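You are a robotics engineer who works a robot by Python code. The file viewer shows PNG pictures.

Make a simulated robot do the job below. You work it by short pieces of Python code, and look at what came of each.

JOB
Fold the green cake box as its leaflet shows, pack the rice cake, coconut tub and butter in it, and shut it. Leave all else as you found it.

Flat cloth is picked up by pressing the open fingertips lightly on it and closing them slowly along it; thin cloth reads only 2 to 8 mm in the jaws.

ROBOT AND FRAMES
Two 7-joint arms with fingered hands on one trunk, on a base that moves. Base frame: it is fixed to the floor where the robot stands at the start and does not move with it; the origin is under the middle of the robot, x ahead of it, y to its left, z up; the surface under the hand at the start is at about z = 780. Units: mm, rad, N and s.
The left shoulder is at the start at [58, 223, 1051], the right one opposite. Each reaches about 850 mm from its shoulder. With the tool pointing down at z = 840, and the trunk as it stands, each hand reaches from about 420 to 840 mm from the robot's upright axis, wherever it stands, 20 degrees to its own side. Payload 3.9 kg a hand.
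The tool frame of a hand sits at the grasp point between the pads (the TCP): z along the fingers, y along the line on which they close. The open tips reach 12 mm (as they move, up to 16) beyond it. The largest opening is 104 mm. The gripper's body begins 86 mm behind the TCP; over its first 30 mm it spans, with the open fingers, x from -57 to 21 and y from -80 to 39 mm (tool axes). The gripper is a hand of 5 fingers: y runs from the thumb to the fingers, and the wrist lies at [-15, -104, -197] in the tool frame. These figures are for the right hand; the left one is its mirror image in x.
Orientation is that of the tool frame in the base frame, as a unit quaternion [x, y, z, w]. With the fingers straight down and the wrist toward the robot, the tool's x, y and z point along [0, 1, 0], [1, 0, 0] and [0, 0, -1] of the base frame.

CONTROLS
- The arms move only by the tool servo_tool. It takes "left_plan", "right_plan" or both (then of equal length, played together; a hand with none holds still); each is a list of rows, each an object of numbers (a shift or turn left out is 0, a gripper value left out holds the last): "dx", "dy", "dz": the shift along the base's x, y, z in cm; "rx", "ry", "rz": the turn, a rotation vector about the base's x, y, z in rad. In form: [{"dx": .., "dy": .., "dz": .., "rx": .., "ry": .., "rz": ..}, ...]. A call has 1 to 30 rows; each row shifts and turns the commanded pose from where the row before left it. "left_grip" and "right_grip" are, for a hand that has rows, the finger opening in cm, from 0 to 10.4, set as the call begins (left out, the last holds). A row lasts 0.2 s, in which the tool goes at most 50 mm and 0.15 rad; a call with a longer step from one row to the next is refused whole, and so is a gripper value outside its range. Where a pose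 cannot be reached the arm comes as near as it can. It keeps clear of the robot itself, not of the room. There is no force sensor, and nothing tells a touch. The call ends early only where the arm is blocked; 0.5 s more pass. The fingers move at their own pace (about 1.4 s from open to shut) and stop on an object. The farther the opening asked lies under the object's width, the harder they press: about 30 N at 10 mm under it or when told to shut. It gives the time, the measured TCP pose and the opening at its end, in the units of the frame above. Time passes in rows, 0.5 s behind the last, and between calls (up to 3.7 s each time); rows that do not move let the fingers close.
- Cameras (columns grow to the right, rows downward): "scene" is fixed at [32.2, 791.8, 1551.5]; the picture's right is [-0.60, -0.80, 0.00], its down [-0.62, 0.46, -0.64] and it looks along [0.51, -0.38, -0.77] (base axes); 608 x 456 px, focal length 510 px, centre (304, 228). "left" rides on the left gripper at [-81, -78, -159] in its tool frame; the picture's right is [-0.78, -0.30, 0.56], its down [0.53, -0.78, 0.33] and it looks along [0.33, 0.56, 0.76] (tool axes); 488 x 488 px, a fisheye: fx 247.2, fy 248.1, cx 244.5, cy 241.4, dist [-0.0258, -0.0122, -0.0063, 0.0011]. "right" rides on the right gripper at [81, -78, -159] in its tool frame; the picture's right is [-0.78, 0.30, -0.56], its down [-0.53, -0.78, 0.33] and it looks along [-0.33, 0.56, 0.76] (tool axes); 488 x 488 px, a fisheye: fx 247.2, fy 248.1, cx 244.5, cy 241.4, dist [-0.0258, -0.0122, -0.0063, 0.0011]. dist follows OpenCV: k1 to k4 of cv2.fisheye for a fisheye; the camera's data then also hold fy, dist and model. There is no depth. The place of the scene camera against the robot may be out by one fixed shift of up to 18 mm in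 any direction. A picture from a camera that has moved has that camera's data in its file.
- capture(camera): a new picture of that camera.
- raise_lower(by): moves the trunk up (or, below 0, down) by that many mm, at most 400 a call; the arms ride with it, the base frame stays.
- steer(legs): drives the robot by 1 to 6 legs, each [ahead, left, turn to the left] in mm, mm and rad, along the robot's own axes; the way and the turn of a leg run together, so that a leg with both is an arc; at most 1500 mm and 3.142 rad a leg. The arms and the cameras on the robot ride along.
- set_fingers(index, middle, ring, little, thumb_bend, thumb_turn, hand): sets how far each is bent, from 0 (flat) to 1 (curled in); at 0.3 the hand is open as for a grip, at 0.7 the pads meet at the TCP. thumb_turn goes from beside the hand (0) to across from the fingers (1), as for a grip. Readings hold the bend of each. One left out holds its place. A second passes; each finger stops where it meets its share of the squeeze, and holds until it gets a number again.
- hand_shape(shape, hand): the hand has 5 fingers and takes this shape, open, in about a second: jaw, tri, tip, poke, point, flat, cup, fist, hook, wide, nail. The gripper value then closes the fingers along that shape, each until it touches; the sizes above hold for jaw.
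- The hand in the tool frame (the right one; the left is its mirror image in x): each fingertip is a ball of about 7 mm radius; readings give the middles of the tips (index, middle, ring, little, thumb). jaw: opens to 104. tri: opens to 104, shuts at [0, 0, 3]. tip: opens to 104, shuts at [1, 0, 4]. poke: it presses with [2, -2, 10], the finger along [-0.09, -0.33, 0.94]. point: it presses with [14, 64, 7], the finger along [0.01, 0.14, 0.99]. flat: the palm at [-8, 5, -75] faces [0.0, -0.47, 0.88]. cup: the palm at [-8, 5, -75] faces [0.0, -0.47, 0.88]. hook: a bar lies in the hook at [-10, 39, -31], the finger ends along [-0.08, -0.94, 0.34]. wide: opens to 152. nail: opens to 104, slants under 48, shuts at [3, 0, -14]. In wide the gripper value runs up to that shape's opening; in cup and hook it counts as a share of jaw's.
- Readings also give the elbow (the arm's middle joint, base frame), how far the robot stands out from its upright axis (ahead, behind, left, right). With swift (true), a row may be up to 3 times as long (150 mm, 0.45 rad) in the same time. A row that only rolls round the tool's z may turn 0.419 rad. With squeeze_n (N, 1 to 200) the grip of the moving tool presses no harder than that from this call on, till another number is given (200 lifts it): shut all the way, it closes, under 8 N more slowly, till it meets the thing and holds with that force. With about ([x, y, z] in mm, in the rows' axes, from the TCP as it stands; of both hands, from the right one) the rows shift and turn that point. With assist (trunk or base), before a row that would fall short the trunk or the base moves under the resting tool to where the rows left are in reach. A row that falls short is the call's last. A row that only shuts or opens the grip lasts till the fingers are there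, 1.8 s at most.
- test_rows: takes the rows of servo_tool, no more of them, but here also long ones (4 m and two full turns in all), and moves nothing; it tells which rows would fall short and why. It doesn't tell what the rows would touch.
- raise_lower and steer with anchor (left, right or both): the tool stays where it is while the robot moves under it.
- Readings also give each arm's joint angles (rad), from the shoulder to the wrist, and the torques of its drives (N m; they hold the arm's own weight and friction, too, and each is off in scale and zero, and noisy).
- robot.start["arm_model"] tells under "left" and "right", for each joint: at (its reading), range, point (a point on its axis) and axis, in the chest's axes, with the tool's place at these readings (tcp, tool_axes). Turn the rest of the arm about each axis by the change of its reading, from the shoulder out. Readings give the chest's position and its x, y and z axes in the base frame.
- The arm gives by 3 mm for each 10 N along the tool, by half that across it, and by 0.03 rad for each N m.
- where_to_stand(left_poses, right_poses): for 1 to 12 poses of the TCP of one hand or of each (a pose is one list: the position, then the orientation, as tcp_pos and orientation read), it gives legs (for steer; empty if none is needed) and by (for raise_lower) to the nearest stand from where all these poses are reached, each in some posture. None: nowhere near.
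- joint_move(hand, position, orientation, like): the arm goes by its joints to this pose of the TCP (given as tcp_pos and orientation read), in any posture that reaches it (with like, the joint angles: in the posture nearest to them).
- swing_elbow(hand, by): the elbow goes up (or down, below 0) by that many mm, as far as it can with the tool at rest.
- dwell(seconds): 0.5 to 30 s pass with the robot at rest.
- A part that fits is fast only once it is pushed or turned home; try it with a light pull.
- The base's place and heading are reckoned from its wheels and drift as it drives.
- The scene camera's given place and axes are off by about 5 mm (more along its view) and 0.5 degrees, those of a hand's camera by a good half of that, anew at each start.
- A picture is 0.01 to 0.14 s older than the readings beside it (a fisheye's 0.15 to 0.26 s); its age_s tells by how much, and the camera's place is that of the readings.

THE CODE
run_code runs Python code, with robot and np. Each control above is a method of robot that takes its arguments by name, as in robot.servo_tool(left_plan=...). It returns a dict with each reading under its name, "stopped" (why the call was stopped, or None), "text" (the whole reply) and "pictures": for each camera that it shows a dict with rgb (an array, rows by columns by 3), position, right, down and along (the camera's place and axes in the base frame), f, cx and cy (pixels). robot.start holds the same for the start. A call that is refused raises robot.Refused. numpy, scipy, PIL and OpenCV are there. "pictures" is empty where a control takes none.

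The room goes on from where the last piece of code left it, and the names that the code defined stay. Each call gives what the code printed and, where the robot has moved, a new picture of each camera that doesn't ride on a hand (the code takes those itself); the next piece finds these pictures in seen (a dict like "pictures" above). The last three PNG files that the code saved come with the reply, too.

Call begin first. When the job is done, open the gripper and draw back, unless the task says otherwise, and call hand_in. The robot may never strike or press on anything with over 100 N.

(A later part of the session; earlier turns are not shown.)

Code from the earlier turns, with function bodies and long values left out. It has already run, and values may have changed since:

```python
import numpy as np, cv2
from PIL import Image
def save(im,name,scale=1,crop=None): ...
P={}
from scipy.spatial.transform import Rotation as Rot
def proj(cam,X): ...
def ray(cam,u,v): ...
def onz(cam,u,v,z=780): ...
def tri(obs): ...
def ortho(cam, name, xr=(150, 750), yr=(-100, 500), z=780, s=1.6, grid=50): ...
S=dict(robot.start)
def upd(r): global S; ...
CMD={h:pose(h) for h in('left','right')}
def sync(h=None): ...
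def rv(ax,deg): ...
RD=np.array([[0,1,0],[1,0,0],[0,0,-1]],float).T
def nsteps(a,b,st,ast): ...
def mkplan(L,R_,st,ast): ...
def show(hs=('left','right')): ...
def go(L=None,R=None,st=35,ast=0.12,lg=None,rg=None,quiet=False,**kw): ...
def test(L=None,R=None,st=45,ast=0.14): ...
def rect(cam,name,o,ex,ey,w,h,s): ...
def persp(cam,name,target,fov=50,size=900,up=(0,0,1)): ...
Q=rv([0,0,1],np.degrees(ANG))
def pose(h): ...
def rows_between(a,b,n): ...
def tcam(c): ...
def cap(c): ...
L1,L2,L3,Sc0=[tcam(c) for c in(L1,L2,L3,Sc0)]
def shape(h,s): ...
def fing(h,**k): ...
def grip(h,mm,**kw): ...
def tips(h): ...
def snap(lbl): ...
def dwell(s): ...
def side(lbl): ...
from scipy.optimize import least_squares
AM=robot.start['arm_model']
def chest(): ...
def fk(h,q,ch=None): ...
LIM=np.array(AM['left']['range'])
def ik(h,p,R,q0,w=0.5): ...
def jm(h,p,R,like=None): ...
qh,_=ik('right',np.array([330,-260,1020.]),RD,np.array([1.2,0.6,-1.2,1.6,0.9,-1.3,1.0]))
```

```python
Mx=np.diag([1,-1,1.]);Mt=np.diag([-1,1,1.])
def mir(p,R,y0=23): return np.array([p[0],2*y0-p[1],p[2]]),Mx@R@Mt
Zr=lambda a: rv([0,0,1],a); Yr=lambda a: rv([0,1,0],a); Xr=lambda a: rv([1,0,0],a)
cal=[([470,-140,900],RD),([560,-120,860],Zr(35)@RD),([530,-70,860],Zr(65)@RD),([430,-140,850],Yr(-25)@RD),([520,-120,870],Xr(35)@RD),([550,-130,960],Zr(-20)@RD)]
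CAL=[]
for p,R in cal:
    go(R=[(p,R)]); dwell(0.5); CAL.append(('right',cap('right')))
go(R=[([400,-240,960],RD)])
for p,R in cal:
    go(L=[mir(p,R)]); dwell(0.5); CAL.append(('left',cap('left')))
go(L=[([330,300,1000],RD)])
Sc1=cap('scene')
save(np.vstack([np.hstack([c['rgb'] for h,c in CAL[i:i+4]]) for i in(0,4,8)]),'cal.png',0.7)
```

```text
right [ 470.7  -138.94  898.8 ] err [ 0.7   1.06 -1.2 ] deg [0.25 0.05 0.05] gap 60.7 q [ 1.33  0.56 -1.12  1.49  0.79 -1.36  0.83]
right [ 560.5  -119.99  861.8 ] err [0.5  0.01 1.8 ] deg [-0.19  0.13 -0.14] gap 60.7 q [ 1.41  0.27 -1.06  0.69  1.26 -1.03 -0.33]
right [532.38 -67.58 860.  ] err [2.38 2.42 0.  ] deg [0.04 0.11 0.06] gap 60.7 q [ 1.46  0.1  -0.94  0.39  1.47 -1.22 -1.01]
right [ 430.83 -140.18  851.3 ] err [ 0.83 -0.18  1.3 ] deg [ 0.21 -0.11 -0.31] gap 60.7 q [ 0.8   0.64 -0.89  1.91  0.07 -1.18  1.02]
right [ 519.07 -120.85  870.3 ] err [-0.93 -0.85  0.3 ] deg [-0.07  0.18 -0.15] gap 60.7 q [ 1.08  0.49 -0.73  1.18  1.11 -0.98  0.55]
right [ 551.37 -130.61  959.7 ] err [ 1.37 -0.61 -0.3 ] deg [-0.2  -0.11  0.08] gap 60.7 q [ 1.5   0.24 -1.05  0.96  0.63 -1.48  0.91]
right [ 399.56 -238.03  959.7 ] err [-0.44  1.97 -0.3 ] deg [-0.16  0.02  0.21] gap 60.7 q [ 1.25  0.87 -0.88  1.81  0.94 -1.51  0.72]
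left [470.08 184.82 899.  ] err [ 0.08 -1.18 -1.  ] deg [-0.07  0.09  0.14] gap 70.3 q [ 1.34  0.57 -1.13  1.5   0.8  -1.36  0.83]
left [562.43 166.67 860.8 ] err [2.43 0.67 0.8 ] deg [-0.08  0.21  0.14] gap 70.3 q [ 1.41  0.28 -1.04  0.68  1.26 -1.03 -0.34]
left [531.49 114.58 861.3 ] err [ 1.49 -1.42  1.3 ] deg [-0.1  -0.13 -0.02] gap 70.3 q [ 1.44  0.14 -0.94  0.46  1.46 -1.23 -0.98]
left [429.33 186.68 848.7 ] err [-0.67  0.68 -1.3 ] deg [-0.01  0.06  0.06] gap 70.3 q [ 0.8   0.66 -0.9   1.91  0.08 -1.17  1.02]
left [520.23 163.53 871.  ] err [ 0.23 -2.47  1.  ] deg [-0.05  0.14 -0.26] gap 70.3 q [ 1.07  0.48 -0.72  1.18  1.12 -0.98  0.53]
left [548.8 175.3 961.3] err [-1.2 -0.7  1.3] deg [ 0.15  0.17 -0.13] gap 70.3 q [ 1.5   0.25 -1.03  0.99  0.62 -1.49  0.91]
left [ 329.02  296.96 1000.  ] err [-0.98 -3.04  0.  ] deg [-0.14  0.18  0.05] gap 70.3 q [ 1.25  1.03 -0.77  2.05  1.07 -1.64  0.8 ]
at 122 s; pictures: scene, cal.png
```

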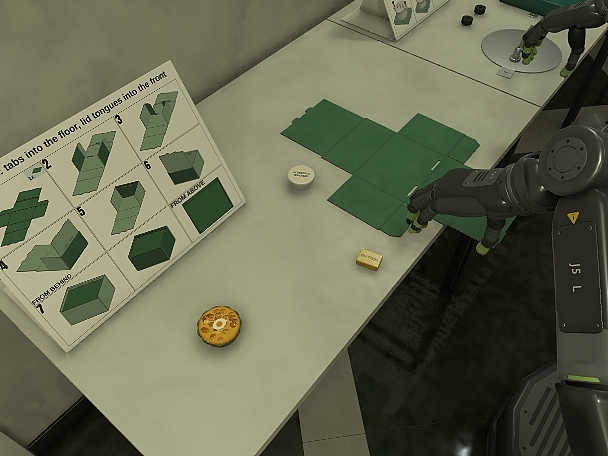

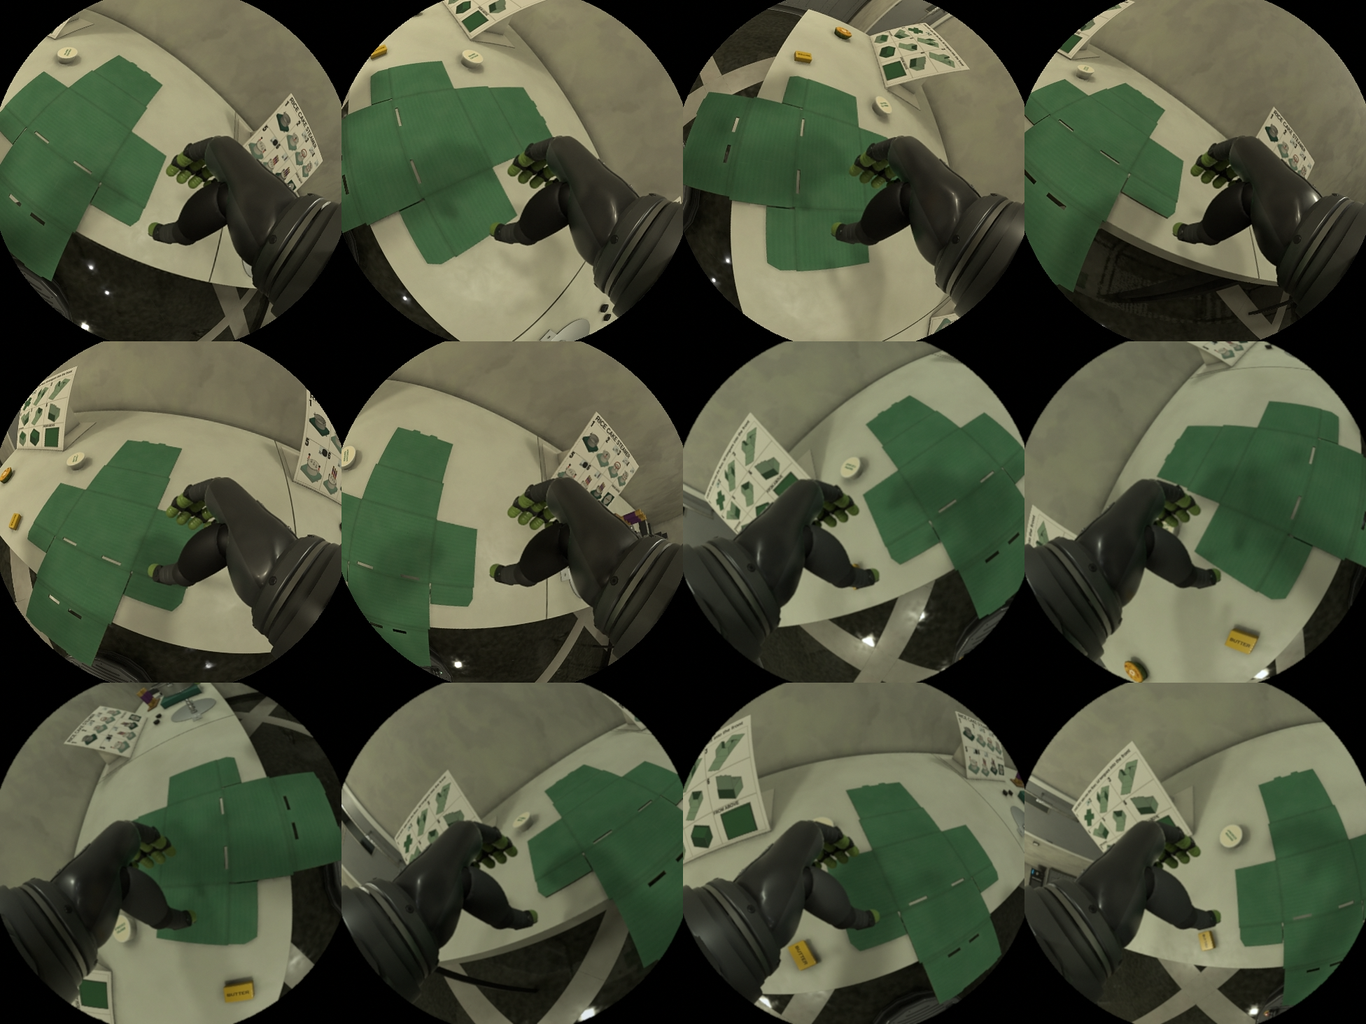

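```python
from scipy.ndimage import map_coordinates
def corr(c,d):
    c=dict(c); B=np.stack([c['right'],c['down'],c['along']],1)
    u,_,vt=np.linalg.svd(B); B=u@vt
    c['position']=c['position']+B@d[:3]; B=B@Rot.from_rotvec(d[3:]/1000).as_matrix()
    c['right'],c['down'],c['along']=B.T; return c
D0=np.array([179.5,129,-39,178,87,82.5,335,88.])
def edgepts(D):
    out=[]
    for s in(1,-1):
        for a in np.linspace(6,122,10): out.append((a,s*D[0],0,s))
        for a in np.linspace(95,172,8): out.append((D[1],s*a,1,0))
        for a in np.linspace(97,160,6): out.append((D[2],s*a,-1,0))
        for a in np.linspace(-17,-5,2): out.append((a,s*D[3],0,s))
        for a in np.linspace(138,207,7): out.append((a,s*D[4],0,s))
        for a in np.linspace(221,328,9): out.append((a,s*D[5],0,s))
        for a in np.linspace(44,76,4): out.append((D[6],s*a,1,0))
        for a in np.linspace(-80,-48,4): out.append((a,s*D[7],0,s))
    return np.array(out)
def toW(b,E):
    R=Zr(b[2]); X=np.c_[E[:,:2],np.zeros(len(E))]@R.T+[b[0],b[1],b[3]]; N=np.c_[E[:,2:],np.zeros(len(E))]@R.T; return X,N
def samp(im,uv): return np.stack([map_coordinates(im[...,k].astype(float),[uv[...,1],uv[...,0]],order=1,mode='constant') for k in range(3)],-1)
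def find(c,X,N,W):
    uv=proj(c,X); T=np.cross(N,[0,0,1]); t=proj(c,X+T)-uv; t/=np.linalg.norm(t,axis=1)[:,None]; n=np.c_[t[:,1],-t[:,0]]
    n*=np.sign(((proj(c,X+N)-uv)*n).sum(1))[:,None]
    s=np.arange(-W,W+.01,0.25); res=[]
    for i in range(len(X)):
        pr=np.mean([samp(c['rgb'],uv[i]+s[:,None]*n[i]+k*t[i]) for k in(-1,0,1)],0)
        a=pr[:4].mean(0);b=pr[-4:].mean(0)
        if not(a[1]>1.25*a[0] and a[1]>45 and b[0]>100 and b[1]<1.12*b[0] and b[2]>0.6*b[0]): continue
        m=(a[0]+b[0])/2; j=np.where((pr[:-1,0]<m)&(pr[1:,0]>=m))[0]
        if len(j)!=1: continue
        j=j[0]; ss=s[j]+0.25*(m-pr[j,0])/(pr[j+1,0]-pr[j,0]); res.append((i,*(uv[i]+ss*n[i]),*n[i]))
    return np.array(res).reshape(-1,5)
x=np.r_[np.zeros(12),490,19,0,781,D0,0,0]
def unpack(x): return {'right':x[:6],'left':x[6:12]},x[12:16],x[16:24]
for W in(12,7,5,5):
    cc,b,D=unpack(x); X,N=toW(b,edgepts(D))
    obs=[find(corr(c,cc[h]),X,N,W) for h,c in CAL]
    def f(x):
        cc,b,D=unpack(x); X,N=toW(b,edgepts(D)); r=[]
        for (h,c),o in zip(CAL,obs):
            if len(o): r.append(((proj(corr(c,cc[h]),X[o[:,0].astype(int)])-o[:,1:3])*o[:,3:5]).sum(1)-x[24+(h=='left')])
        return np.r_[np.concatenate(r),x[:12]/np.tile([3,3,3,6,6,6],2),x[24:]*3]
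    s=least_squares(f,x,loss='soft_l1',f_scale=0.7); x=s.x
    print([len(o) for o in obs],np.std(s.fun)); 
print(x[:6],x[6:12],x[12:16],x[16:])
```

```text
[87, 79, 59, 84, 81, 75, 85, 81, 60, 79, 82, 74] 0.529883493925846
[91, 78, 59, 88, 82, 71, 85, 84, 58, 78, 82, 70] 0.6722208790636773
[93, 80, 60, 88, 82, 72, 88, 84, 55, 79, 81, 70] 0.594766228845928
[92, 77, 57, 87, 80, 71, 88, 82, 53, 80, 79, 70] 0.6384766687058339
[ 0.39  1.36  0.39 -2.84  5.19 -7.08] [-2.08  0.54 -2.14 -6.72  0.77 -4.08] [501.65  17.8    0.28 781.25] [178.15 113.72 -52.66 177.1   86.05  81.67 319.09  88.27   0.04  -0.28]
at 122 s; pictures: none, as the robot has not moved
```

```python
CC,b0,D1=unpack(x); CC=dict(CC)
X,N=toW(b0,edgepts(D1)); d=np.zeros(6)
Sraw=Sc0
for W in(22,14,6,4):
    o=find(corr(Sraw,d),X,N,W)
    def g(d): return np.r_[((proj(corr(Sraw,d),X[o[:,0].astype(int)])-o[:,1:3])*o[:,3:5]).sum(1),d/np.array([15,15,15,10,10,10])*0.5]
    s=least_squares(g,d,loss='soft_l1',f_scale=0.7); d=s.x; print(len(o),np.std(s.fun),d)
CC['scene']=d
def cap(c):
    r=robot.capture(camera=c); upd(r); P[c]=corr(tcam(r['pictures'][c]),CC[c]); return P[c]
CALc=[corr(c,CC[h]) for h,c in CAL]
ims=[ortho(c,None,xr=(280,840),yr=(-180,220),z=781.2,s=2.2,grid=0).astype(float) for c in CALc[:6]]
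m=np.median(ims,0).astype(np.uint8)
fake=ortho(CALc[0],'or.png',xr=(350,640),yr=(-170,130),z=781.2,s=3.6,grid=10*5)
ortho(corr(Sraw,d),'os.png',xr=(280,900),yr=(-250,750),z=781,s=1.2)
for c in CALc[:3]+CALc[4:6]:
    xs=np.arange(370,720,0.25); pr=np.mean([samp(c['rgb'],proj(c,np.c_[xs,np.full(len(xs),y),np.full(len(xs),781.2)]))[:,1] for y in np.arange(12,24)],0)
    from scipy.ndimage import gaussian_filter1d as gf
    q=gf(pr,3)-gf(pr,20)
    print([xs[(xs>a)&(xs<b)][np.argmin(q[(xs>a)&(xs<b)])] for a,b in[(382,391),(391,402),(480,495),(610,622),(695,708)]],end=' ')
    ys=np.arange(-90,130,0.25); pr=np.mean([samp(c['rgb'],proj(c,np.c_[np.full(len(ys),x_),ys,np.full(len(ys),781.2)]))[:,1] for x_ in np.arange(505,540)],0)
    q=gf(pr,3)-gf(pr,20); print([ys[(ys>a)&(ys<b)][np.argmin(q[(ys>a)&(ys<b)])] for a,b in[(-78,-60),(95,115)]])
```

```text
72 0.582402302556392 [  6.74   9.11   5.86 -12.21   3.61   3.97]
88 1.1684648848505639 [  6.81  10.93   7.07 -10.1    3.42   4.57]
90 0.26385364339458134 [  7.14   9.71   6.29 -11.33   3.02   4.6 ]
92 0.2600055663046372 [  7.1    9.97   6.39 -11.1    3.06   4.6 ]
[np.float64(389.5), np.float64(397.0), np.float64(488.5), np.float64(618.5), np.float64(702.5)] [np.float64(-68.5), np.float64(105.5)]
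[np.float64(388.5), np.float64(395.75), np.float64(486.5), np.float64(615.5), np.float64(699.0)] [np.float64(-67.75), np.float64(105.0)]
[np.float64(389.75), np.float64(397.5), np.float64(487.75), np.float64(611.0), np.float64(706.75)] [np.float64(-67.5), np.float64(105.25)]
[np.float64(390.25), np.float64(397.75), np.float64(488.0), np.float64(616.75), np.float64(700.25)] [np.float64(-68.0), np.float64(104.25)]
[np.float64(388.25), np.float64(395.5), np.float64(487.0), np.float64(617.0), np.float64(700.5)] [np.float64(-67.25), np.float64(106.25)]
at 122 s; pictures: or.png, os.png
```

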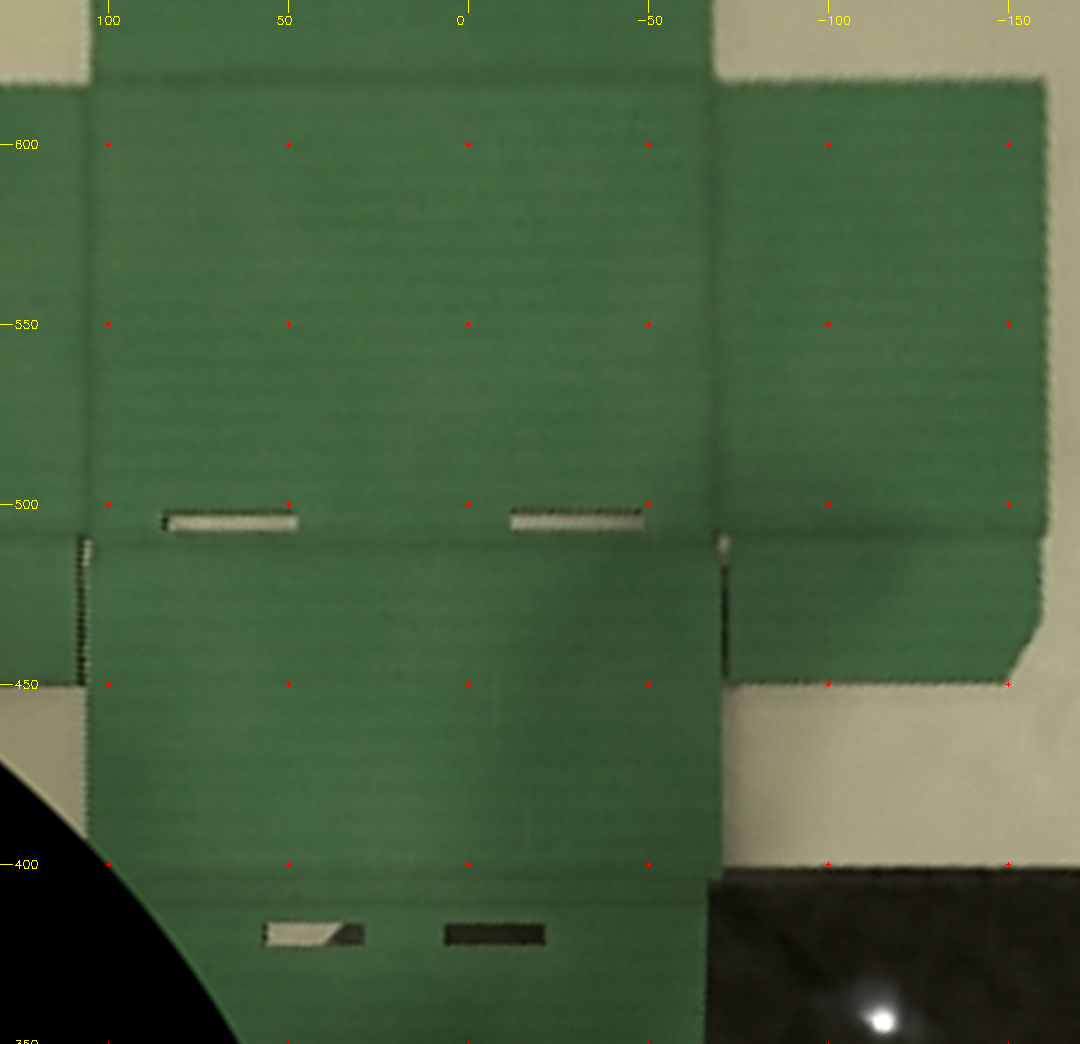

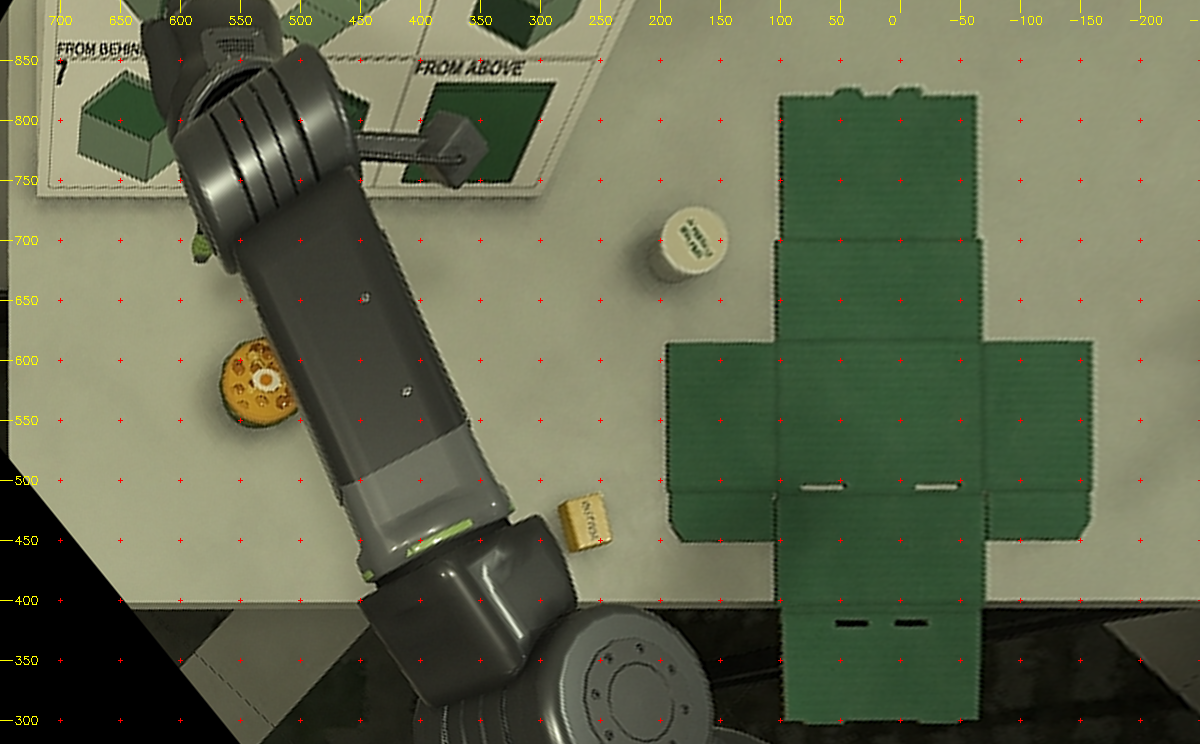

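```python
ZT=780.3
BX=dict(x=487.5,y=17.8,yaw=0.28,z=ZT+0.5,sl=0,sr=0,el=0,er=0,f=0,r=0,i=0,b=0,l=0,pitch=0,roll=0)
def panels(B):
    R0=Zr(B['yaw'])@Yr(B['pitch'])@Xr(B['roll']); o=np.array([B['x'],B['y'],B['z']]); out={}
    def mk(n,o,ea,eb,pts): out[n]=dict(o=o,ea=ea,eb=eb,uv=np.array(pts,float),P=np.array([o+a*ea+b*eb for a,b in pts]))
    ex,ey,ez=R0.T
    mk('floor',o,ex,ey,[(0,-86.5),(129.3,-86.5),(129.3,86.5),(0,86.5)])
    for s,k in((1,'l'),(-1,'r')):
        a=np.radians(B['s'+k]); up=s*ey*np.cos(a)+ez*np.sin(a); nin=ez*np.cos(a)-s*ey*np.sin(a); oo=o+s*86.5*ey+2.5*ex
        mk('s'+k,oo,ex,up,[(0,0),(125.5,0),(125.5,91.6),(0,91.6)])
        e=np.radians(B['e'+k]); d=-ex*np.cos(e)+nin*np.sin(e)
        mk('e'+k,oo,d,up,[(0,2.5),(41,2.5),(41,81),(23,90.6),(0,90.6)])
    a=np.radians(B['f']); d=-ex*np.cos(a)+ez*np.sin(a); mk('f',o,d,ey,[(0,-88.3),(91,-88.3),(91,88.3),(0,88.3)]); oo=o+91*d
    a+=np.radians(B['r']); d=-ex*np.cos(a)+ez*np.sin(a); mk('r',oo,d,ey,[(0,-83),(7.3,-83),(7.3,83),(0,83)]); oo=oo+7.3*d
    a+=np.radians(B['i']); d=-ex*np.cos(a)+ez*np.sin(a); mk('i',oo,d,ey,[(0,-83),(90,-83),(90,83),(0,83)])
    oo=o+129.3*ex; a=np.radians(B['b']); d=ex*np.cos(a)+ez*np.sin(a); mk('b',oo,d,ey,[(0,-86),(83.5,-86),(83.5,86),(0,86)]); oo=oo+83.5*d
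    a+=np.radians(B['l']); d=ex*np.cos(a)+ez*np.sin(a); mk('l',oo,d,ey,[(0,-81.7),(120.4,-81.7),(120.4,81.7),(0,81.7)])
    return out
def bw(X,B=None):
    B=B or BX; return Zr(B['yaw'])@np.array(X,float)+[B['x'],B['y'],B['z']]
def over(c,name=None,B=None,sc=2,crop=None,hands=()):
    B=B or BX; im=cv2.resize(c['rgb'].astype(np.uint8),None,fx=sc,fy=sc,interpolation=cv2.INTER_CUBIC)
    for n,p in panels(B).items():
        Pp=p['P']
        for i in range(len(Pp)):
            a,b=Pp[i],Pp[(i+1)%len(Pp)]; k=max(2,int(np.linalg.norm(b-a)/6))
            for u in (proj(c,np.linspace(a,b,k))+0.5)*sc-0.5:
                if np.abs(u).max()<5000: cv2.circle(im,(int(round(u[0])),int(round(u[1]))),1,(255,60,60),-1)
    for sp in hands:
        for q in sp:
            u=(proj(c,q[:3])+.5)*sc; rr=np.linalg.norm((proj(c,q[:3]+q[3]*c['right'])+.5)*sc-u)
            if np.abs(u).max()<5000 and rr<500: cv2.circle(im,(int(u[0]),int(u[1])),int(rr),(0,255,255),1)
    if crop: im=im[int(crop[1]*sc):int(crop[3]*sc),int(crop[0]*sc):int(crop[2]*sc)]
    if name: Image.fromarray(im).save(name)
    return im
# hand model (right hand, tool frame): spheres
FB=[0,0.3,0.51,0.71,1.0]
FJ=np.array([[[68,-55],[88,-40],[100,-28]],[[52,-43],[58,-17],[59,3]],[[45,-38],[44,-12],[32,4]],[[26,-38],[15,-13],[4,3]],[[22,-35],[-5,-38],[-8,-57]]],float)
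def cap_(a,b,r1,r2=None,lab=''):
    a=np.array(a,float);b=np.array(b,float);r2=r2 or r1;n=max(2,int(np.linalg.norm(b-a)/(0.6*min(r1,r2)))+1)
    return [(np.r_[a+(b-a)*t,r1+(r2-r1)*t],lab) for t in np.linspace(0,1,n)]
def handmodel(b=(0.3,0.3,0.3,0.3),thumb=0.3):
    sp=[]
    for k,(x0,x1,dz,nm) in enumerate([(10,6,0,'index'),(-10,-11,0,'middle'),(-29,-28,-3,'ring'),(-47,-44,-15,'little')]):
        J=np.array([[np.interp(b[k],FB,FJ[:,j,c]) for c in(0,1)] for j in range(3)]); J[:,1]+=dz
        if k==0 and b[0]<0.1: x1=11
        pts=[[x0,27,-78+dz/2],[(x0+x1)/2,*J[0]],[x1,*J[1]],[x1,*J[2]]]
        sp+=cap_(pts[0],pts[1],11,9,nm)+cap_(pts[1],pts[2],9,8,nm)+cap_(pts[2],pts[3],7.5,7,nm+'_tip')
    for x0,x1 in((4,9),(-15,-14),(-34,-43)): sp+=cap_([x0,-42,-122],[x1,24,-84],17,15,'palm')
    sp+=cap_([-15,-62,-142],[-15,-104,-197],34,42,'wrist')+cap_([-15,-104,-197],[-15,-104,-197.1],48,48,'wrist')
    sp+=cap_([88,-88,-172],[88,-88,-172.1],30,30,'cam')+cap_([20,-95,-185],[88,-95,-185],10,10,'cam')
    if thumb=='tuck': T=[[4,-12,-58],[12,12,-30],[18,40,-25]]
    elif thumb=='side': T=[[35,10,-78],[42,40,-58],[42,60,-45]]
    else:
        TB=[0.05,0.3,0.51,0.71]; TJ=np.array([[[-48,-55],[-65,-24],[-76,-5]],[[-38,-55],[-50,-21],[-59,2]],[[-40,-56],[-39,-22],[-33,3]],[[-24,-54],[-14,-24],[-7,3]]],float)
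        T=[[0,*[np.interp(thumb,TB,TJ[:,j,c]) for c in(0,1)]] for j in range(3)]
    sp+=cap_([3,-24,-92],T[0],16,12,'thumb')+cap_(T[0],T[1],10,9,'thumb')+cap_(T[1],T[2],8,7,'thumb_tip')
    return np.array([s[0] for s in sp]),np.array([s[1] for s in sp])
def place(h,hm,p,R):
    s=hm[0].copy()
    if h=='left': s[:,0]*=-1
    s[:,:3]=s[:,:3]@R.T+p; return s
def clear(h,hm,p,R,B=None,other=None,thr=12):
    s=place(h,hm,np.array(p,float),R); out={}
    def add(n,d):
        for lab in set(hm[1]):
            m=d[hm[1]==lab].min()
            if m<thr: out[n+':'+lab]=round(float(m))
    for n,pn in panels(B or BX).items():
        d=s[:,:3]-pn['o']; a=np.clip(d@pn['ea'],pn['uv'][:,0].min(),pn['uv'][:,0].max()); b=np.clip(d@pn['eb'],pn['uv'][:,1].min(),pn['uv'][:,1].max())
        add(n,np.linalg.norm(d-a[:,None]*pn['ea']-b[:,None]*pn['eb'],axis=1)-s[:,3]-0.75)
    dx=np.maximum(398-s[:,0],0); dz=np.maximum(s[:,2]-ZT,0); add('table',np.hypot(dx,dz)-s[:,3])
    if other is not None: add('other',(np.linalg.norm(s[:,None,:3]-other[None,:,:3],axis=2)-other[None,:,3]).min(1)-s[:,3]-10)
    return dict(sorted(out.items(),key=lambda t:t[1]))
cap('scene'); over(P['scene'],'s.png',hands=[place('left',handmodel((.43,)*4,.43),*pose('left'))])
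over(CALc[1],'r.png')
```

```text
at 122 s; pictures: s.png, r.png
```

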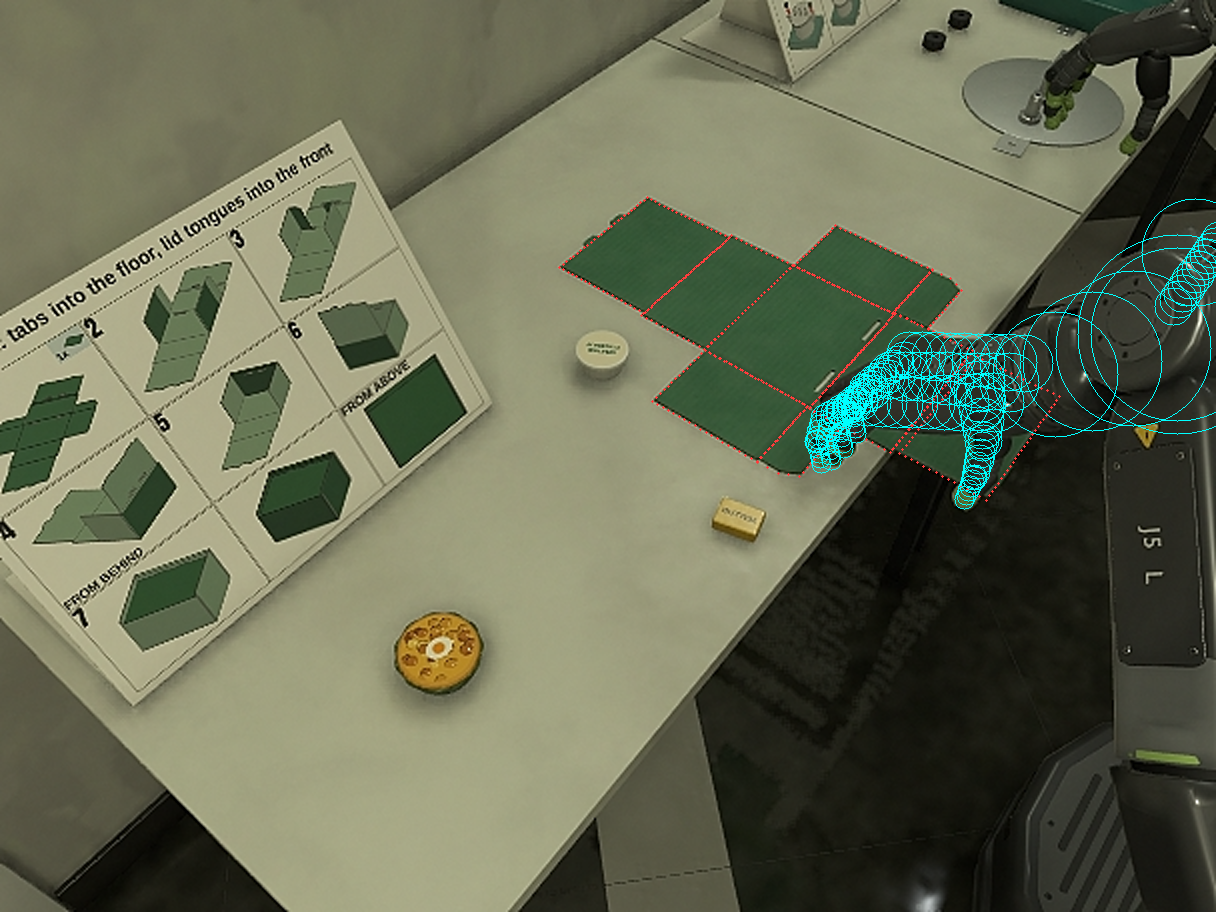

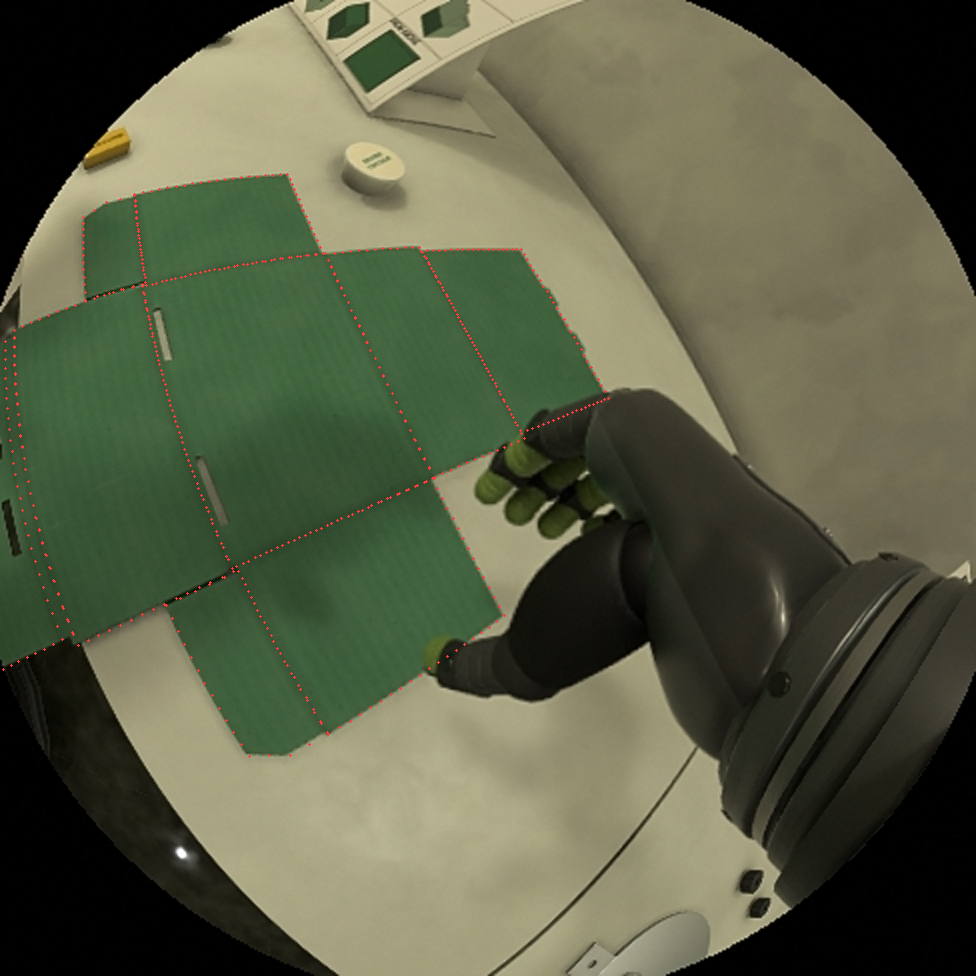

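```python
def settle(h,n=1,tol=0.7):
    # shift the command so that the measured pose meets the wanted one
    for k in range(n):
        want=CMD[h]; e=want[0]-pose(h)[0]
        if np.linalg.norm(e)<tol: break
        CMD[h]=pose(h); go(**{'L' if h=='left' else 'R':[want]},quiet=True); 
def G(h,way,**k): return go(**{'L' if h=='left' else 'R':way},**k)
RH=Zr(-45)@RD
go(L=[(bw([72,38,60]),RH)],lg=56)
go(L=[(bw([72,38,20]),RH)]); print(tips('left'))
for z in(16,14,13,12,11,10,9,8):
    go(L=[(bw([72,38,z]),RH)],quiet=True)
    print(z,pose('left')[0]-CMD['left'][0],tips('left')[:,2],np.array(S['left_fingertips'])[[0,1,4],1],np.array(S['left_joint torques']))
```

```text
left [560.22  58.42 841.3 ] err [0.9  2.27 0.5 ] deg [ 0.33  0.09 -0.26] gap 56.3 q [ 1.45 -0.05 -0.91  0.28  1.23 -0.99 -0.62]
left [558.6   56.04 820.5 ] err [-0.72 -0.11 19.7 ] deg [ 0.33  0.09 -0.26] gap 56.3 q [ 1.46 -0.1  -0.93  0.15  1.29 -0.94 -0.71]
[[578.47  27.34 815.6 ]
 [590.76  39.09 816.55]
 [603.26  49.9  820.09]
 [615.91  59.39 832.23]
 [533.18  81.56 817.79]]
16 [-0.82  0.32 19.1 ] [811.   811.95 815.49 827.63 813.19] [ 34.4  34.7 -36. ] [19.05 -0.78  1.74  6.    0.23  0.49  0.02]
14 [-0.84  0.23 21.2 ] [811.08 812.   815.51 827.62 813.32] [ 34.4  34.7 -36. ] [18.72 -1.01  1.48  5.75  0.27  0.46 -0.05]
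13 [-2.03 -0.82 21.4 ] [810.3  811.25 814.79 826.93 812.49] [ 34.4  34.7 -36. ] [19.28 -0.4   1.29  5.9   0.29  0.38 -0.02]
12 [-1.93 -0.02 21.3 ] [809.2  810.15 813.69 825.83 811.39] [ 34.4  34.7 -36. ] [18.56 -0.21  1.69  6.07  0.24  0.48 -0.02]
11 [-2.61  2.21 20.3 ] [807.2  808.15 811.69 823.83 809.39] [ 34.4  34.7 -36. ] [19.3  -1.15  1.92  6.22  0.33  0.55 -0.05]
10 [-2.57  1.99 20.8 ] [806.7  807.65 811.19 823.33 808.89] [ 34.4  34.7 -36. ] [18.69 -0.58  1.45  5.88  0.24  0.41 -0.08]
9 [-2.01  1.75 20.3 ] [805.2  806.15 809.69 821.83 807.39] [ 34.4  34.7 -36. ] [18.75 -1.14  1.19  5.96  0.25  0.47 -0.06]
8 [-3.49  1.19 20.7 ] [804.67 805.6  809.13 821.25 806.73] [ 34.4  34.7 -36. ] [18.74 -0.95  1.64  5.89  0.24  0.47 -0.03]
at 132 s; pictures: scene
```

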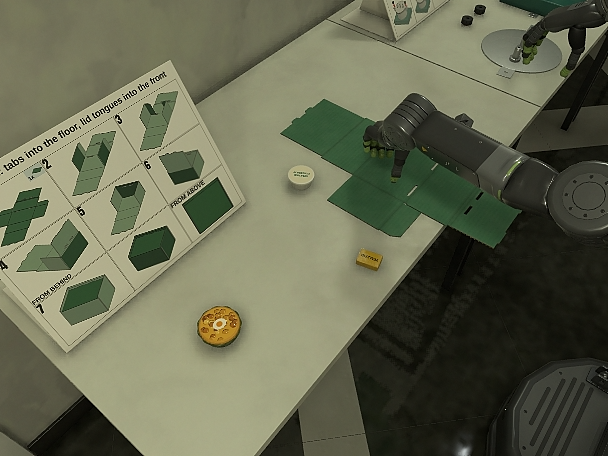

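```python
print(S['text'][-600:])
sync()
go(L=[(bw([20,38,130]),RH)])
r=upd(robot.raise_lower(by=-70)); 
r=upd(robot.steer(legs=[[45,0,0]])); sync(); show(); print(S['robot x, y, heading'],chest()[0])
```

```text
ps: [[6.5, 36.9, 4.0], [-10.5, 36.7, 4.9], [-27.5, 37.6, 0.3], [-41.7, 38.3, -11.4], [0.4, -37.6, 3.1]]
right_joint angles: [1.253, 0.869, -0.881, 1.812, 0.934, -1.513, 0.728]
right_joint torques: [22.04, 2.49, 5.47, 3.41, -0.67, 0.56, 0.14]
right_elbow: [190.8, -408.2, 1039.0]
left joints allow a turn about the tool's z of: [0.0, 0.0]
trunk travel left (down, up): [-235.0, 156.0]
robot x, y, heading: [-159.2, -20.0, 0.248]
stands out: [785.0, 399.0, 281.0, 544.0]
chest position: [-159.3, -18.4, 1120.1]
chest axes: [[0.9669, 0.2388, -0.0903], [-0.2397, 0.9708, 0.0013], [0.088, 0.0204, 0.9959]]
left [507.71  56.91 909.9 ] err [ 0.4   1.01 -0.9 ] deg [0.02 0.36 0.41] gap 56.3 q [ 1.42  0.23 -1.05  0.98  1.2  -1.17 -0.15]
left [553.5   55.45 842.6 ] err [0. 0. 0.] deg [0. 0. 0.] gap 56.3 q [ 1.33  0.18 -0.7   1.18  0.9  -1.39 -0.15]
right [ 443.71 -240.74  890.9 ] err [0. 0. 0.] deg [0. 0. 0.] gap 60.7 q [ 1.15  0.78 -0.56  1.92  0.83 -1.71  0.65]
[-111.7, -4.9, 0.244] [ -87.11   20.56 1046.3 ]
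at 137 s; pictures: scene
```

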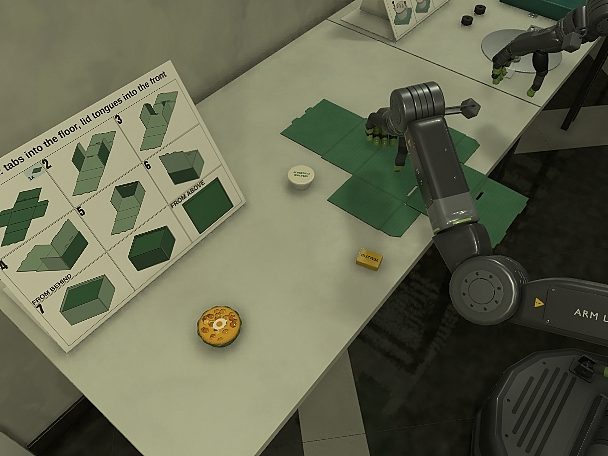

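```python
T0=np.zeros(3)
def pose(h):
    return Q.T@np.array(S[h+'_tcp_pos'],float)+T0,Q.T@Rot.from_quat(S[h+'_orientation']).as_matrix()
def tcam(c):
    c=dict(c)
    for k in('position','right','down','along'): c[k]=Q.T@c[k]
    c['position']=c['position']+T0
    return c
SCAM={k:v for k,v in P['scene'].items() if k!='rgb'}
def cap(c):
    r=robot.capture(camera=c); upd(r)
    if c=='scene': P[c]=dict(SCAM,rgb=r['pictures'][c]['rgb'])
    else: P[c]=corr(tcam(r['pictures'][c]),CC[c])
    return P[c]
def chest():
    return Q.T@np.array(S['chest position'])+T0,Q.T@np.array(S['chest axes']).T
def jm(h,p,R,like=None):
    a=dict(hand=h,position=[float(x) for x in Q@(np.array(p,float)-T0)],orientation=[float(x) for x in Rot.from_matrix(Q@R).as_quat()])
    if like is not None: a['like']=[float(x) for x in like]
    try:
        r=upd(robot.joint_move(**a)); CMD[h]=(np.array(p,float),R); show([h]); return r
    except robot.Refused as e: print('refused',e)
def extra(r):
    known=set(robot.start.keys())
    return [l for l in r['text'].split('\n') if l.split(':')[0] not in known and l.strip()]
def go(L=None,R=None,st=35,ast=0.12,lg=None,rg=None,quiet=False,**kw):
    rows,cur=mkplan(L,R,st,ast); n=len(next(iter(rows.values()))); ok=True
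    for i in range(0,n,30):
        a={h+'_plan':rows[h][i:i+30] for h in rows}
        if lg is not None: a['left_grip']=lg/10
        if rg is not None: a['right_grip']=rg/10
        r=upd(robot.servo_tool(**a,**kw)); ex_=[l for l in extra(r) if 'allow a turn' not in l]
        if ex_: print(ex_)
        if r.get('stopped') or any(('short' in l or 'reach' in l) for l in ex_): ok=False; break
    for h in rows:
        CMD[h]=cur[h]
        if np.linalg.norm(pose(h)[0]-cur[h][0])>12: ok=False; print('FAR OFF')
    if not quiet or not ok: show(list(rows))
    if not ok:
        for h in rows: sync(h)
    return ok
def fitflat(cams,b):
    b=np.array(b,float)
    for W in(10,5,4):
        X,N=toW(b,edgepts(D1)); obs=[find(c,X,N,W) for c in cams]
        def f(v):
            X,N=toW(np.r_[v,b[3]],edgepts(D1))
            return np.concatenate([((proj(c,X[o[:,0].astype(int)])-o[:,1:3])*o[:,3:5]).sum(1) for c,o in zip(cams,obs) if len(o)])
        s=least_squares(f,b[:3],loss='soft_l1',f_scale=0.7); b[:3]=s.x
    print([len(o) for o in obs],np.std(s.fun),b-b0); return b
cap('left');cap('right')
bl=fitflat([P['left']],b0); br=fitflat([P['right']],b0); bb=fitflat([P['left'],P['right']],b0)
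```

```text
[65] 0.508728112713403 [-2.78 -0.3  -0.13  0.  ]
[66] 0.6275121280736781 [-1.17  0.11 -0.07  0.  ]
[65, 65] 0.5837215498642818 [-2.34 -0.06 -0.1   0.  ]
at 137 s; pictures: none, as the robot has not moved
```

```python
T0=np.array([2.,0,0]); sync()
go(L=[(bw([72,38,20]),RH)]); print(tips('left'))
for z in(16,14,13,12,11,10,9):
    go(L=[(bw([72,38,z]),RH)],quiet=True)
    print(z,pose('left')[0]-CMD['left'][0],tips('left')[:,2],np.array(S['left_fingertips'])[[0,1,4],1],np.array(S['left_joint torques']))
```

```text
left [559.55  57.64 799.3 ] err [ 0.24  1.49 -1.5 ] deg [ 0.   0.  -0.1] gap 56.3 q [ 1.27  0.17 -0.71  1.13  0.88 -1.31 -0.2 ]
[[579.51  28.97 794.6 ]
 [591.76  40.75 795.5 ]
 [604.23  51.62 799.  ]
 [616.83  61.21 811.1 ]
 [534.07  83.07 796.4 ]]
16 [-0.12 -0.79 -0.9 ] [791.2 792.1 795.6 807.7 793. ] [ 34.4  34.7 -36. ] [17.15 -0.91  4.65  6.67  0.09  0.62 -0.04]
14 [-0.68  0.27  0.3 ] [792.76 791.35 794.84 806.92 792.14] [ 32.8  34.7 -36. ] [15.2   0.04  4.29  5.75  0.01  0.24 -0.09]
13 [-0.42  0.1   1.2 ] [792.22 791.25 794.78 806.91 792.06] [ 35.   34.7 -36. ] [14.25 -0.66  3.67  4.95 -0.08  0.39 -0.15]
12 [-0.25 -0.04  2.1 ] [792.12 791.15 794.68 806.81 791.96] [ 35.   34.7 -36. ] [14.1  -0.62  3.14  4.4  -0.12  0.23 -0.13]
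11 [-1.51 -0.55  3.3 ] [792.46 791.45 794.95 807.06 792.04] [ 35.   34.7 -36. ] [12.11  0.22  2.74  4.23 -0.12 -0.11 -0.06]
10 [ 0.07 -0.02  3.8 ] [791.96 790.45 794.45 806.56 791.84] [ 35.   34.2 -36.6] [11.34 -0.12  2.15  3.09 -0.37  0.03 -0.23]
9 [-0.25 -0.04  4.6 ] [791.62 789.65 794.18 806.31 791.76] [ 35.   35.  -36.6] [10.65  0.33  1.49  3.2  -0.32 -0.1  -0.17]
at 143 s; pictures: scene
```

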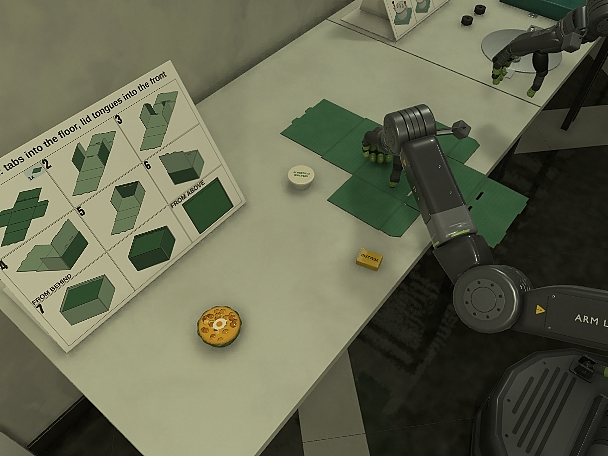

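```python
go(L=[(bw([72,38,11]),RH)],quiet=True)
go(L=[(bw([32,38,11]),RH)],st=8); print(np.array(S['left_joint torques']))
cap('scene'); over(P['scene'],'s.png',B=dict(BX,x=BX['x']-40),sc=3,crop=(250,70,580,300))
cap('right'); over(P['right'],'r.png',B=dict(BX,x=BX['x']-40))
```

```text
left [519.25  54.65 794.1 ] err [-0.07 -1.31  2.3 ] deg [-0.21 -0.53 -0.1 ] gap 56.9 q [ 1.17  0.24 -0.71  1.37  0.85 -1.36 -0.09]
[12.58 -0.11  2.91  4.19  0.1  -0.52 -0.09]
at 145 s; pictures: scene, s.png, r.png
```

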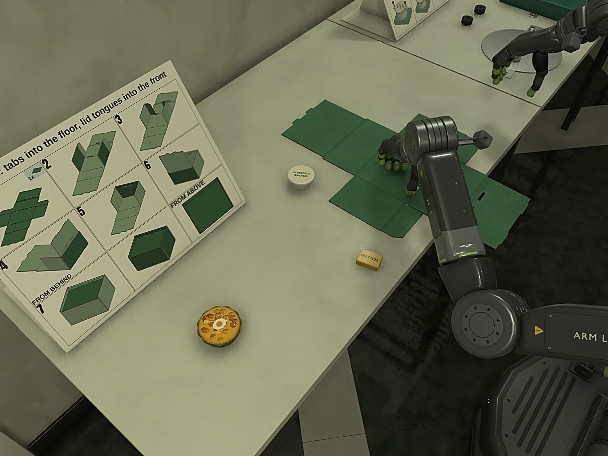

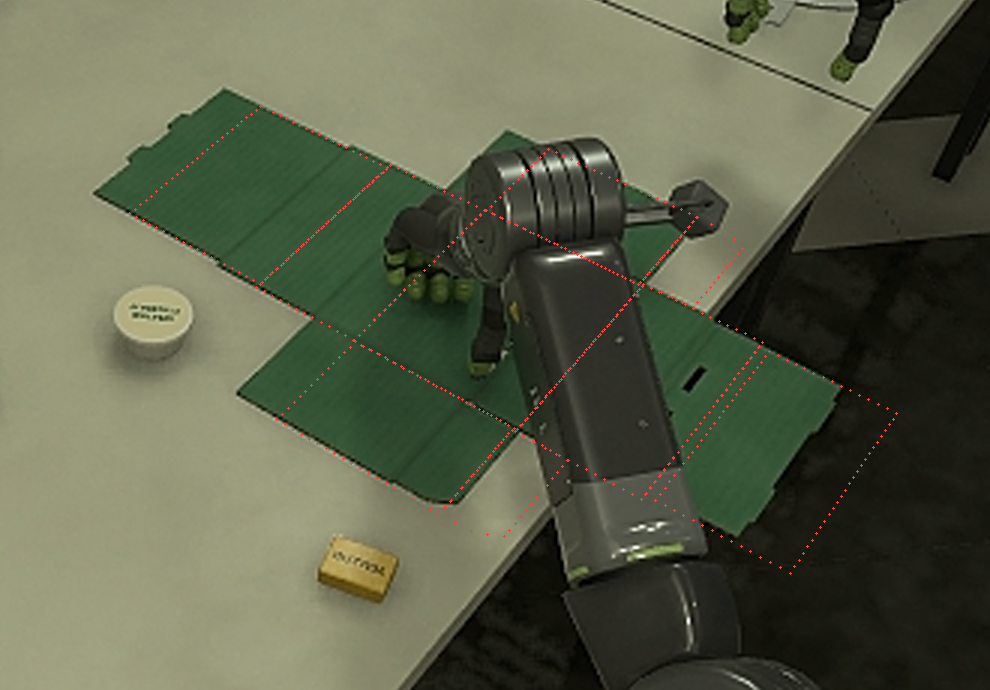

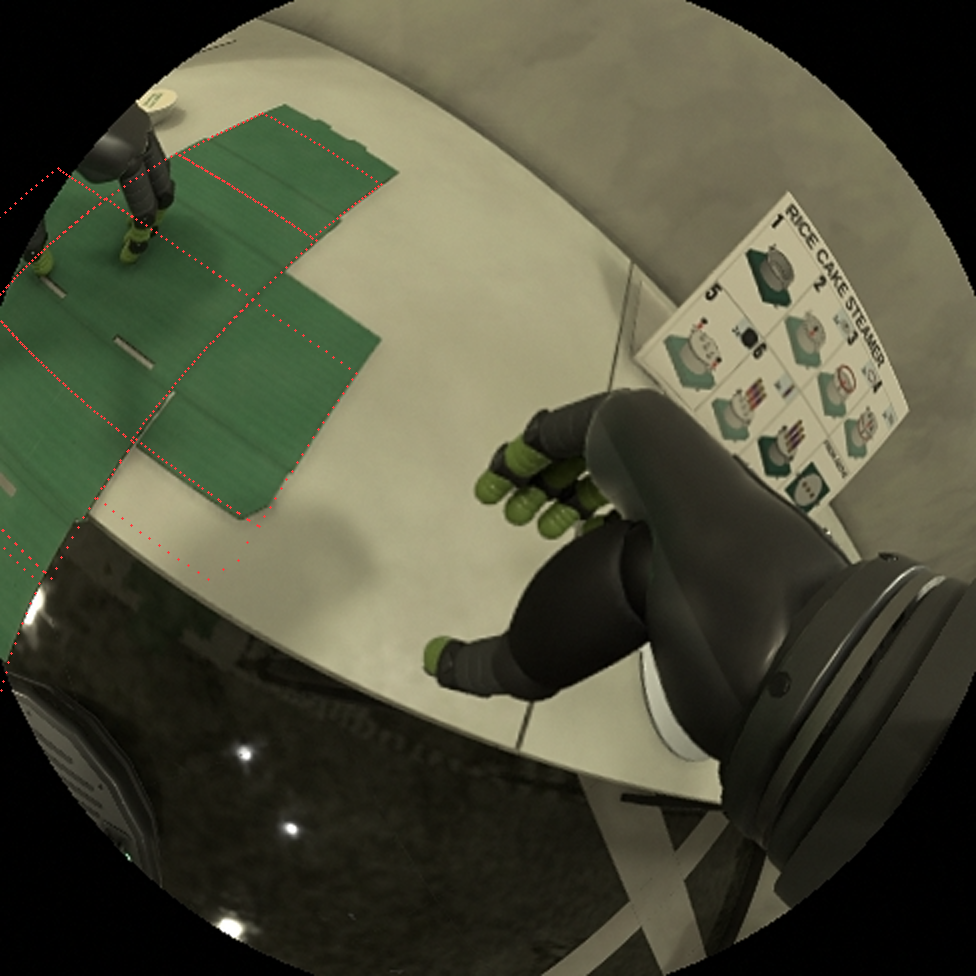

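```python
go(L=[(bw([20,30,70]),RH)])
shape('left','flat'); dwell(1.5); print(S['left_fingertips'],S['left_bend'])
tm=np.array([11.4,106.2,-19.5])
RF=Zr(-20)@RD
def at(pt,R,t): return (np.array(pt,float)-R@t,R)
go(L=[at(bw([95,0,50]),RF,tm)])
go(L=[at(bw([95,0,18]),RF,tm)]); print(tips('left'))
for z in(14,12,10,8,6,4):
    go(L=[at(bw([95,0,z]),RF,tm)],quiet=True)
    print(z,pose('left')[0]-CMD['left'][0],tips('left')[:,2],np.array(S['left_fingertips'])[:3,2],np.array(S['left_joint torques']))
```

```text
left [508.05  50.62 847.3 ] err [ 0.7   2.73 -3.5 ] deg [ 0.11  0.03 -0.1 ] gap 56.4 q [ 1.25  0.23 -0.69  1.42  0.88 -1.48 -0.03]
[[-11.3, 94.1, -21.1], [11.3, 105.6, -20.1], [32.0, 97.4, -24.3], [54.2, 75.1, -36.6], [-41.0, 56.5, -47.6]] [0.01, 0.0, 0.01, 0.01, 0.7, 0.0]
left [479.76  44.14 810.4 ] err [ 0.95  0.27 -0.9 ] deg [-0.2  -0.11  0.08] gap 0.0 q [ 1.11  0.21 -0.76  1.64  0.52 -1.57  0.5 ]
left [477.86  44.82 777.7 ] err [-0.94  0.94 -1.6 ] deg [ 0.    0.   -0.25] gap 0.0 q [ 1.05  0.23 -0.78  1.63  0.49 -1.51  0.49]
[[562.24   1.65 798.8 ]
 [580.85  18.87 797.8 ]
 [580.32  41.13 802.  ]
 [567.35  70.11 813.2 ]
 [516.68 -13.2  825.3 ]]
14 [ 0.25  0.75 -1.5 ] [794.79 793.74 797.92 810.72 821.39] [-21.1 -20.1 -24.3] [13.8  -0.71  5.18  6.31 -0.3   0.67 -0.08]
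12 [ 0.76  0.31 -0.8 ] [793.49 792.44 796.62 809.42 820.09] [-21.1 -20.1 -24.3] [14.11 -1.35  5.32  6.17 -0.34  0.73 -0.04]
10 [ 1.58 -0.51 -0.9 ] [791.39 790.34 794.52 807.32 817.99] [-21.1 -20.1 -24.3] [13.83 -0.77  4.99  6.52 -0.34  0.7   0.02]
8 [-1.01  1.89 -1.4 ] [789.37 789.86 792.66 805.4  815.67] [-21.1 -21.5 -24.3] [13.18 -0.82  4.84  6.33 -0.27  0.55  0.04]
6 [-0.48  1.14 -0.3 ] [790.29 789.42 792.14 804.76 815.06] [-22.5 -21.5 -24.3] [12.24 -0.1   4.57  5.75 -0.18  0.21 -0.06]
4 [-0.09  1.45  1.5 ] [790.18 787.99 792.78 805.23 815.31] [-21.8 -19.4 -24.3] [11.01 -0.36  3.36  4.54  0.06 -0.22 -0.02]
at 154 s; pictures: scene
```

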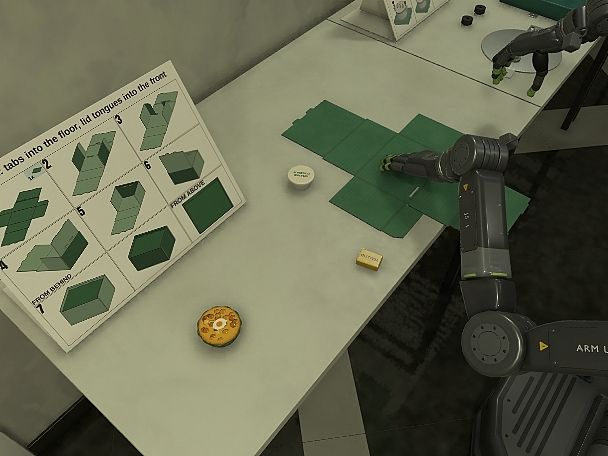

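```python
go(L=[at(bw([55,0,4]),RF,tm)],st=8); print(np.array(S['left_joint torques']),tips('left')[:,2])
cap('scene'); over(P['scene'],'s.png',B=dict(BX,x=BX['x']-43),sc=3,crop=(250,70,580,300))
```

```text
left [438.65  43.31 766.6 ] err [-0.16 -0.37  1.3 ] deg [ 0.16 -0.3   0.08] gap 96.2 q [ 0.98  0.27 -0.81  1.79  0.45 -1.55  0.57]
[11.67 -0.54  4.5   5.57 -0.08  0.13 -0.04] [792.63 787.97 791.43 804.25 814.24]
at 156 s; pictures: scene, s.png
```

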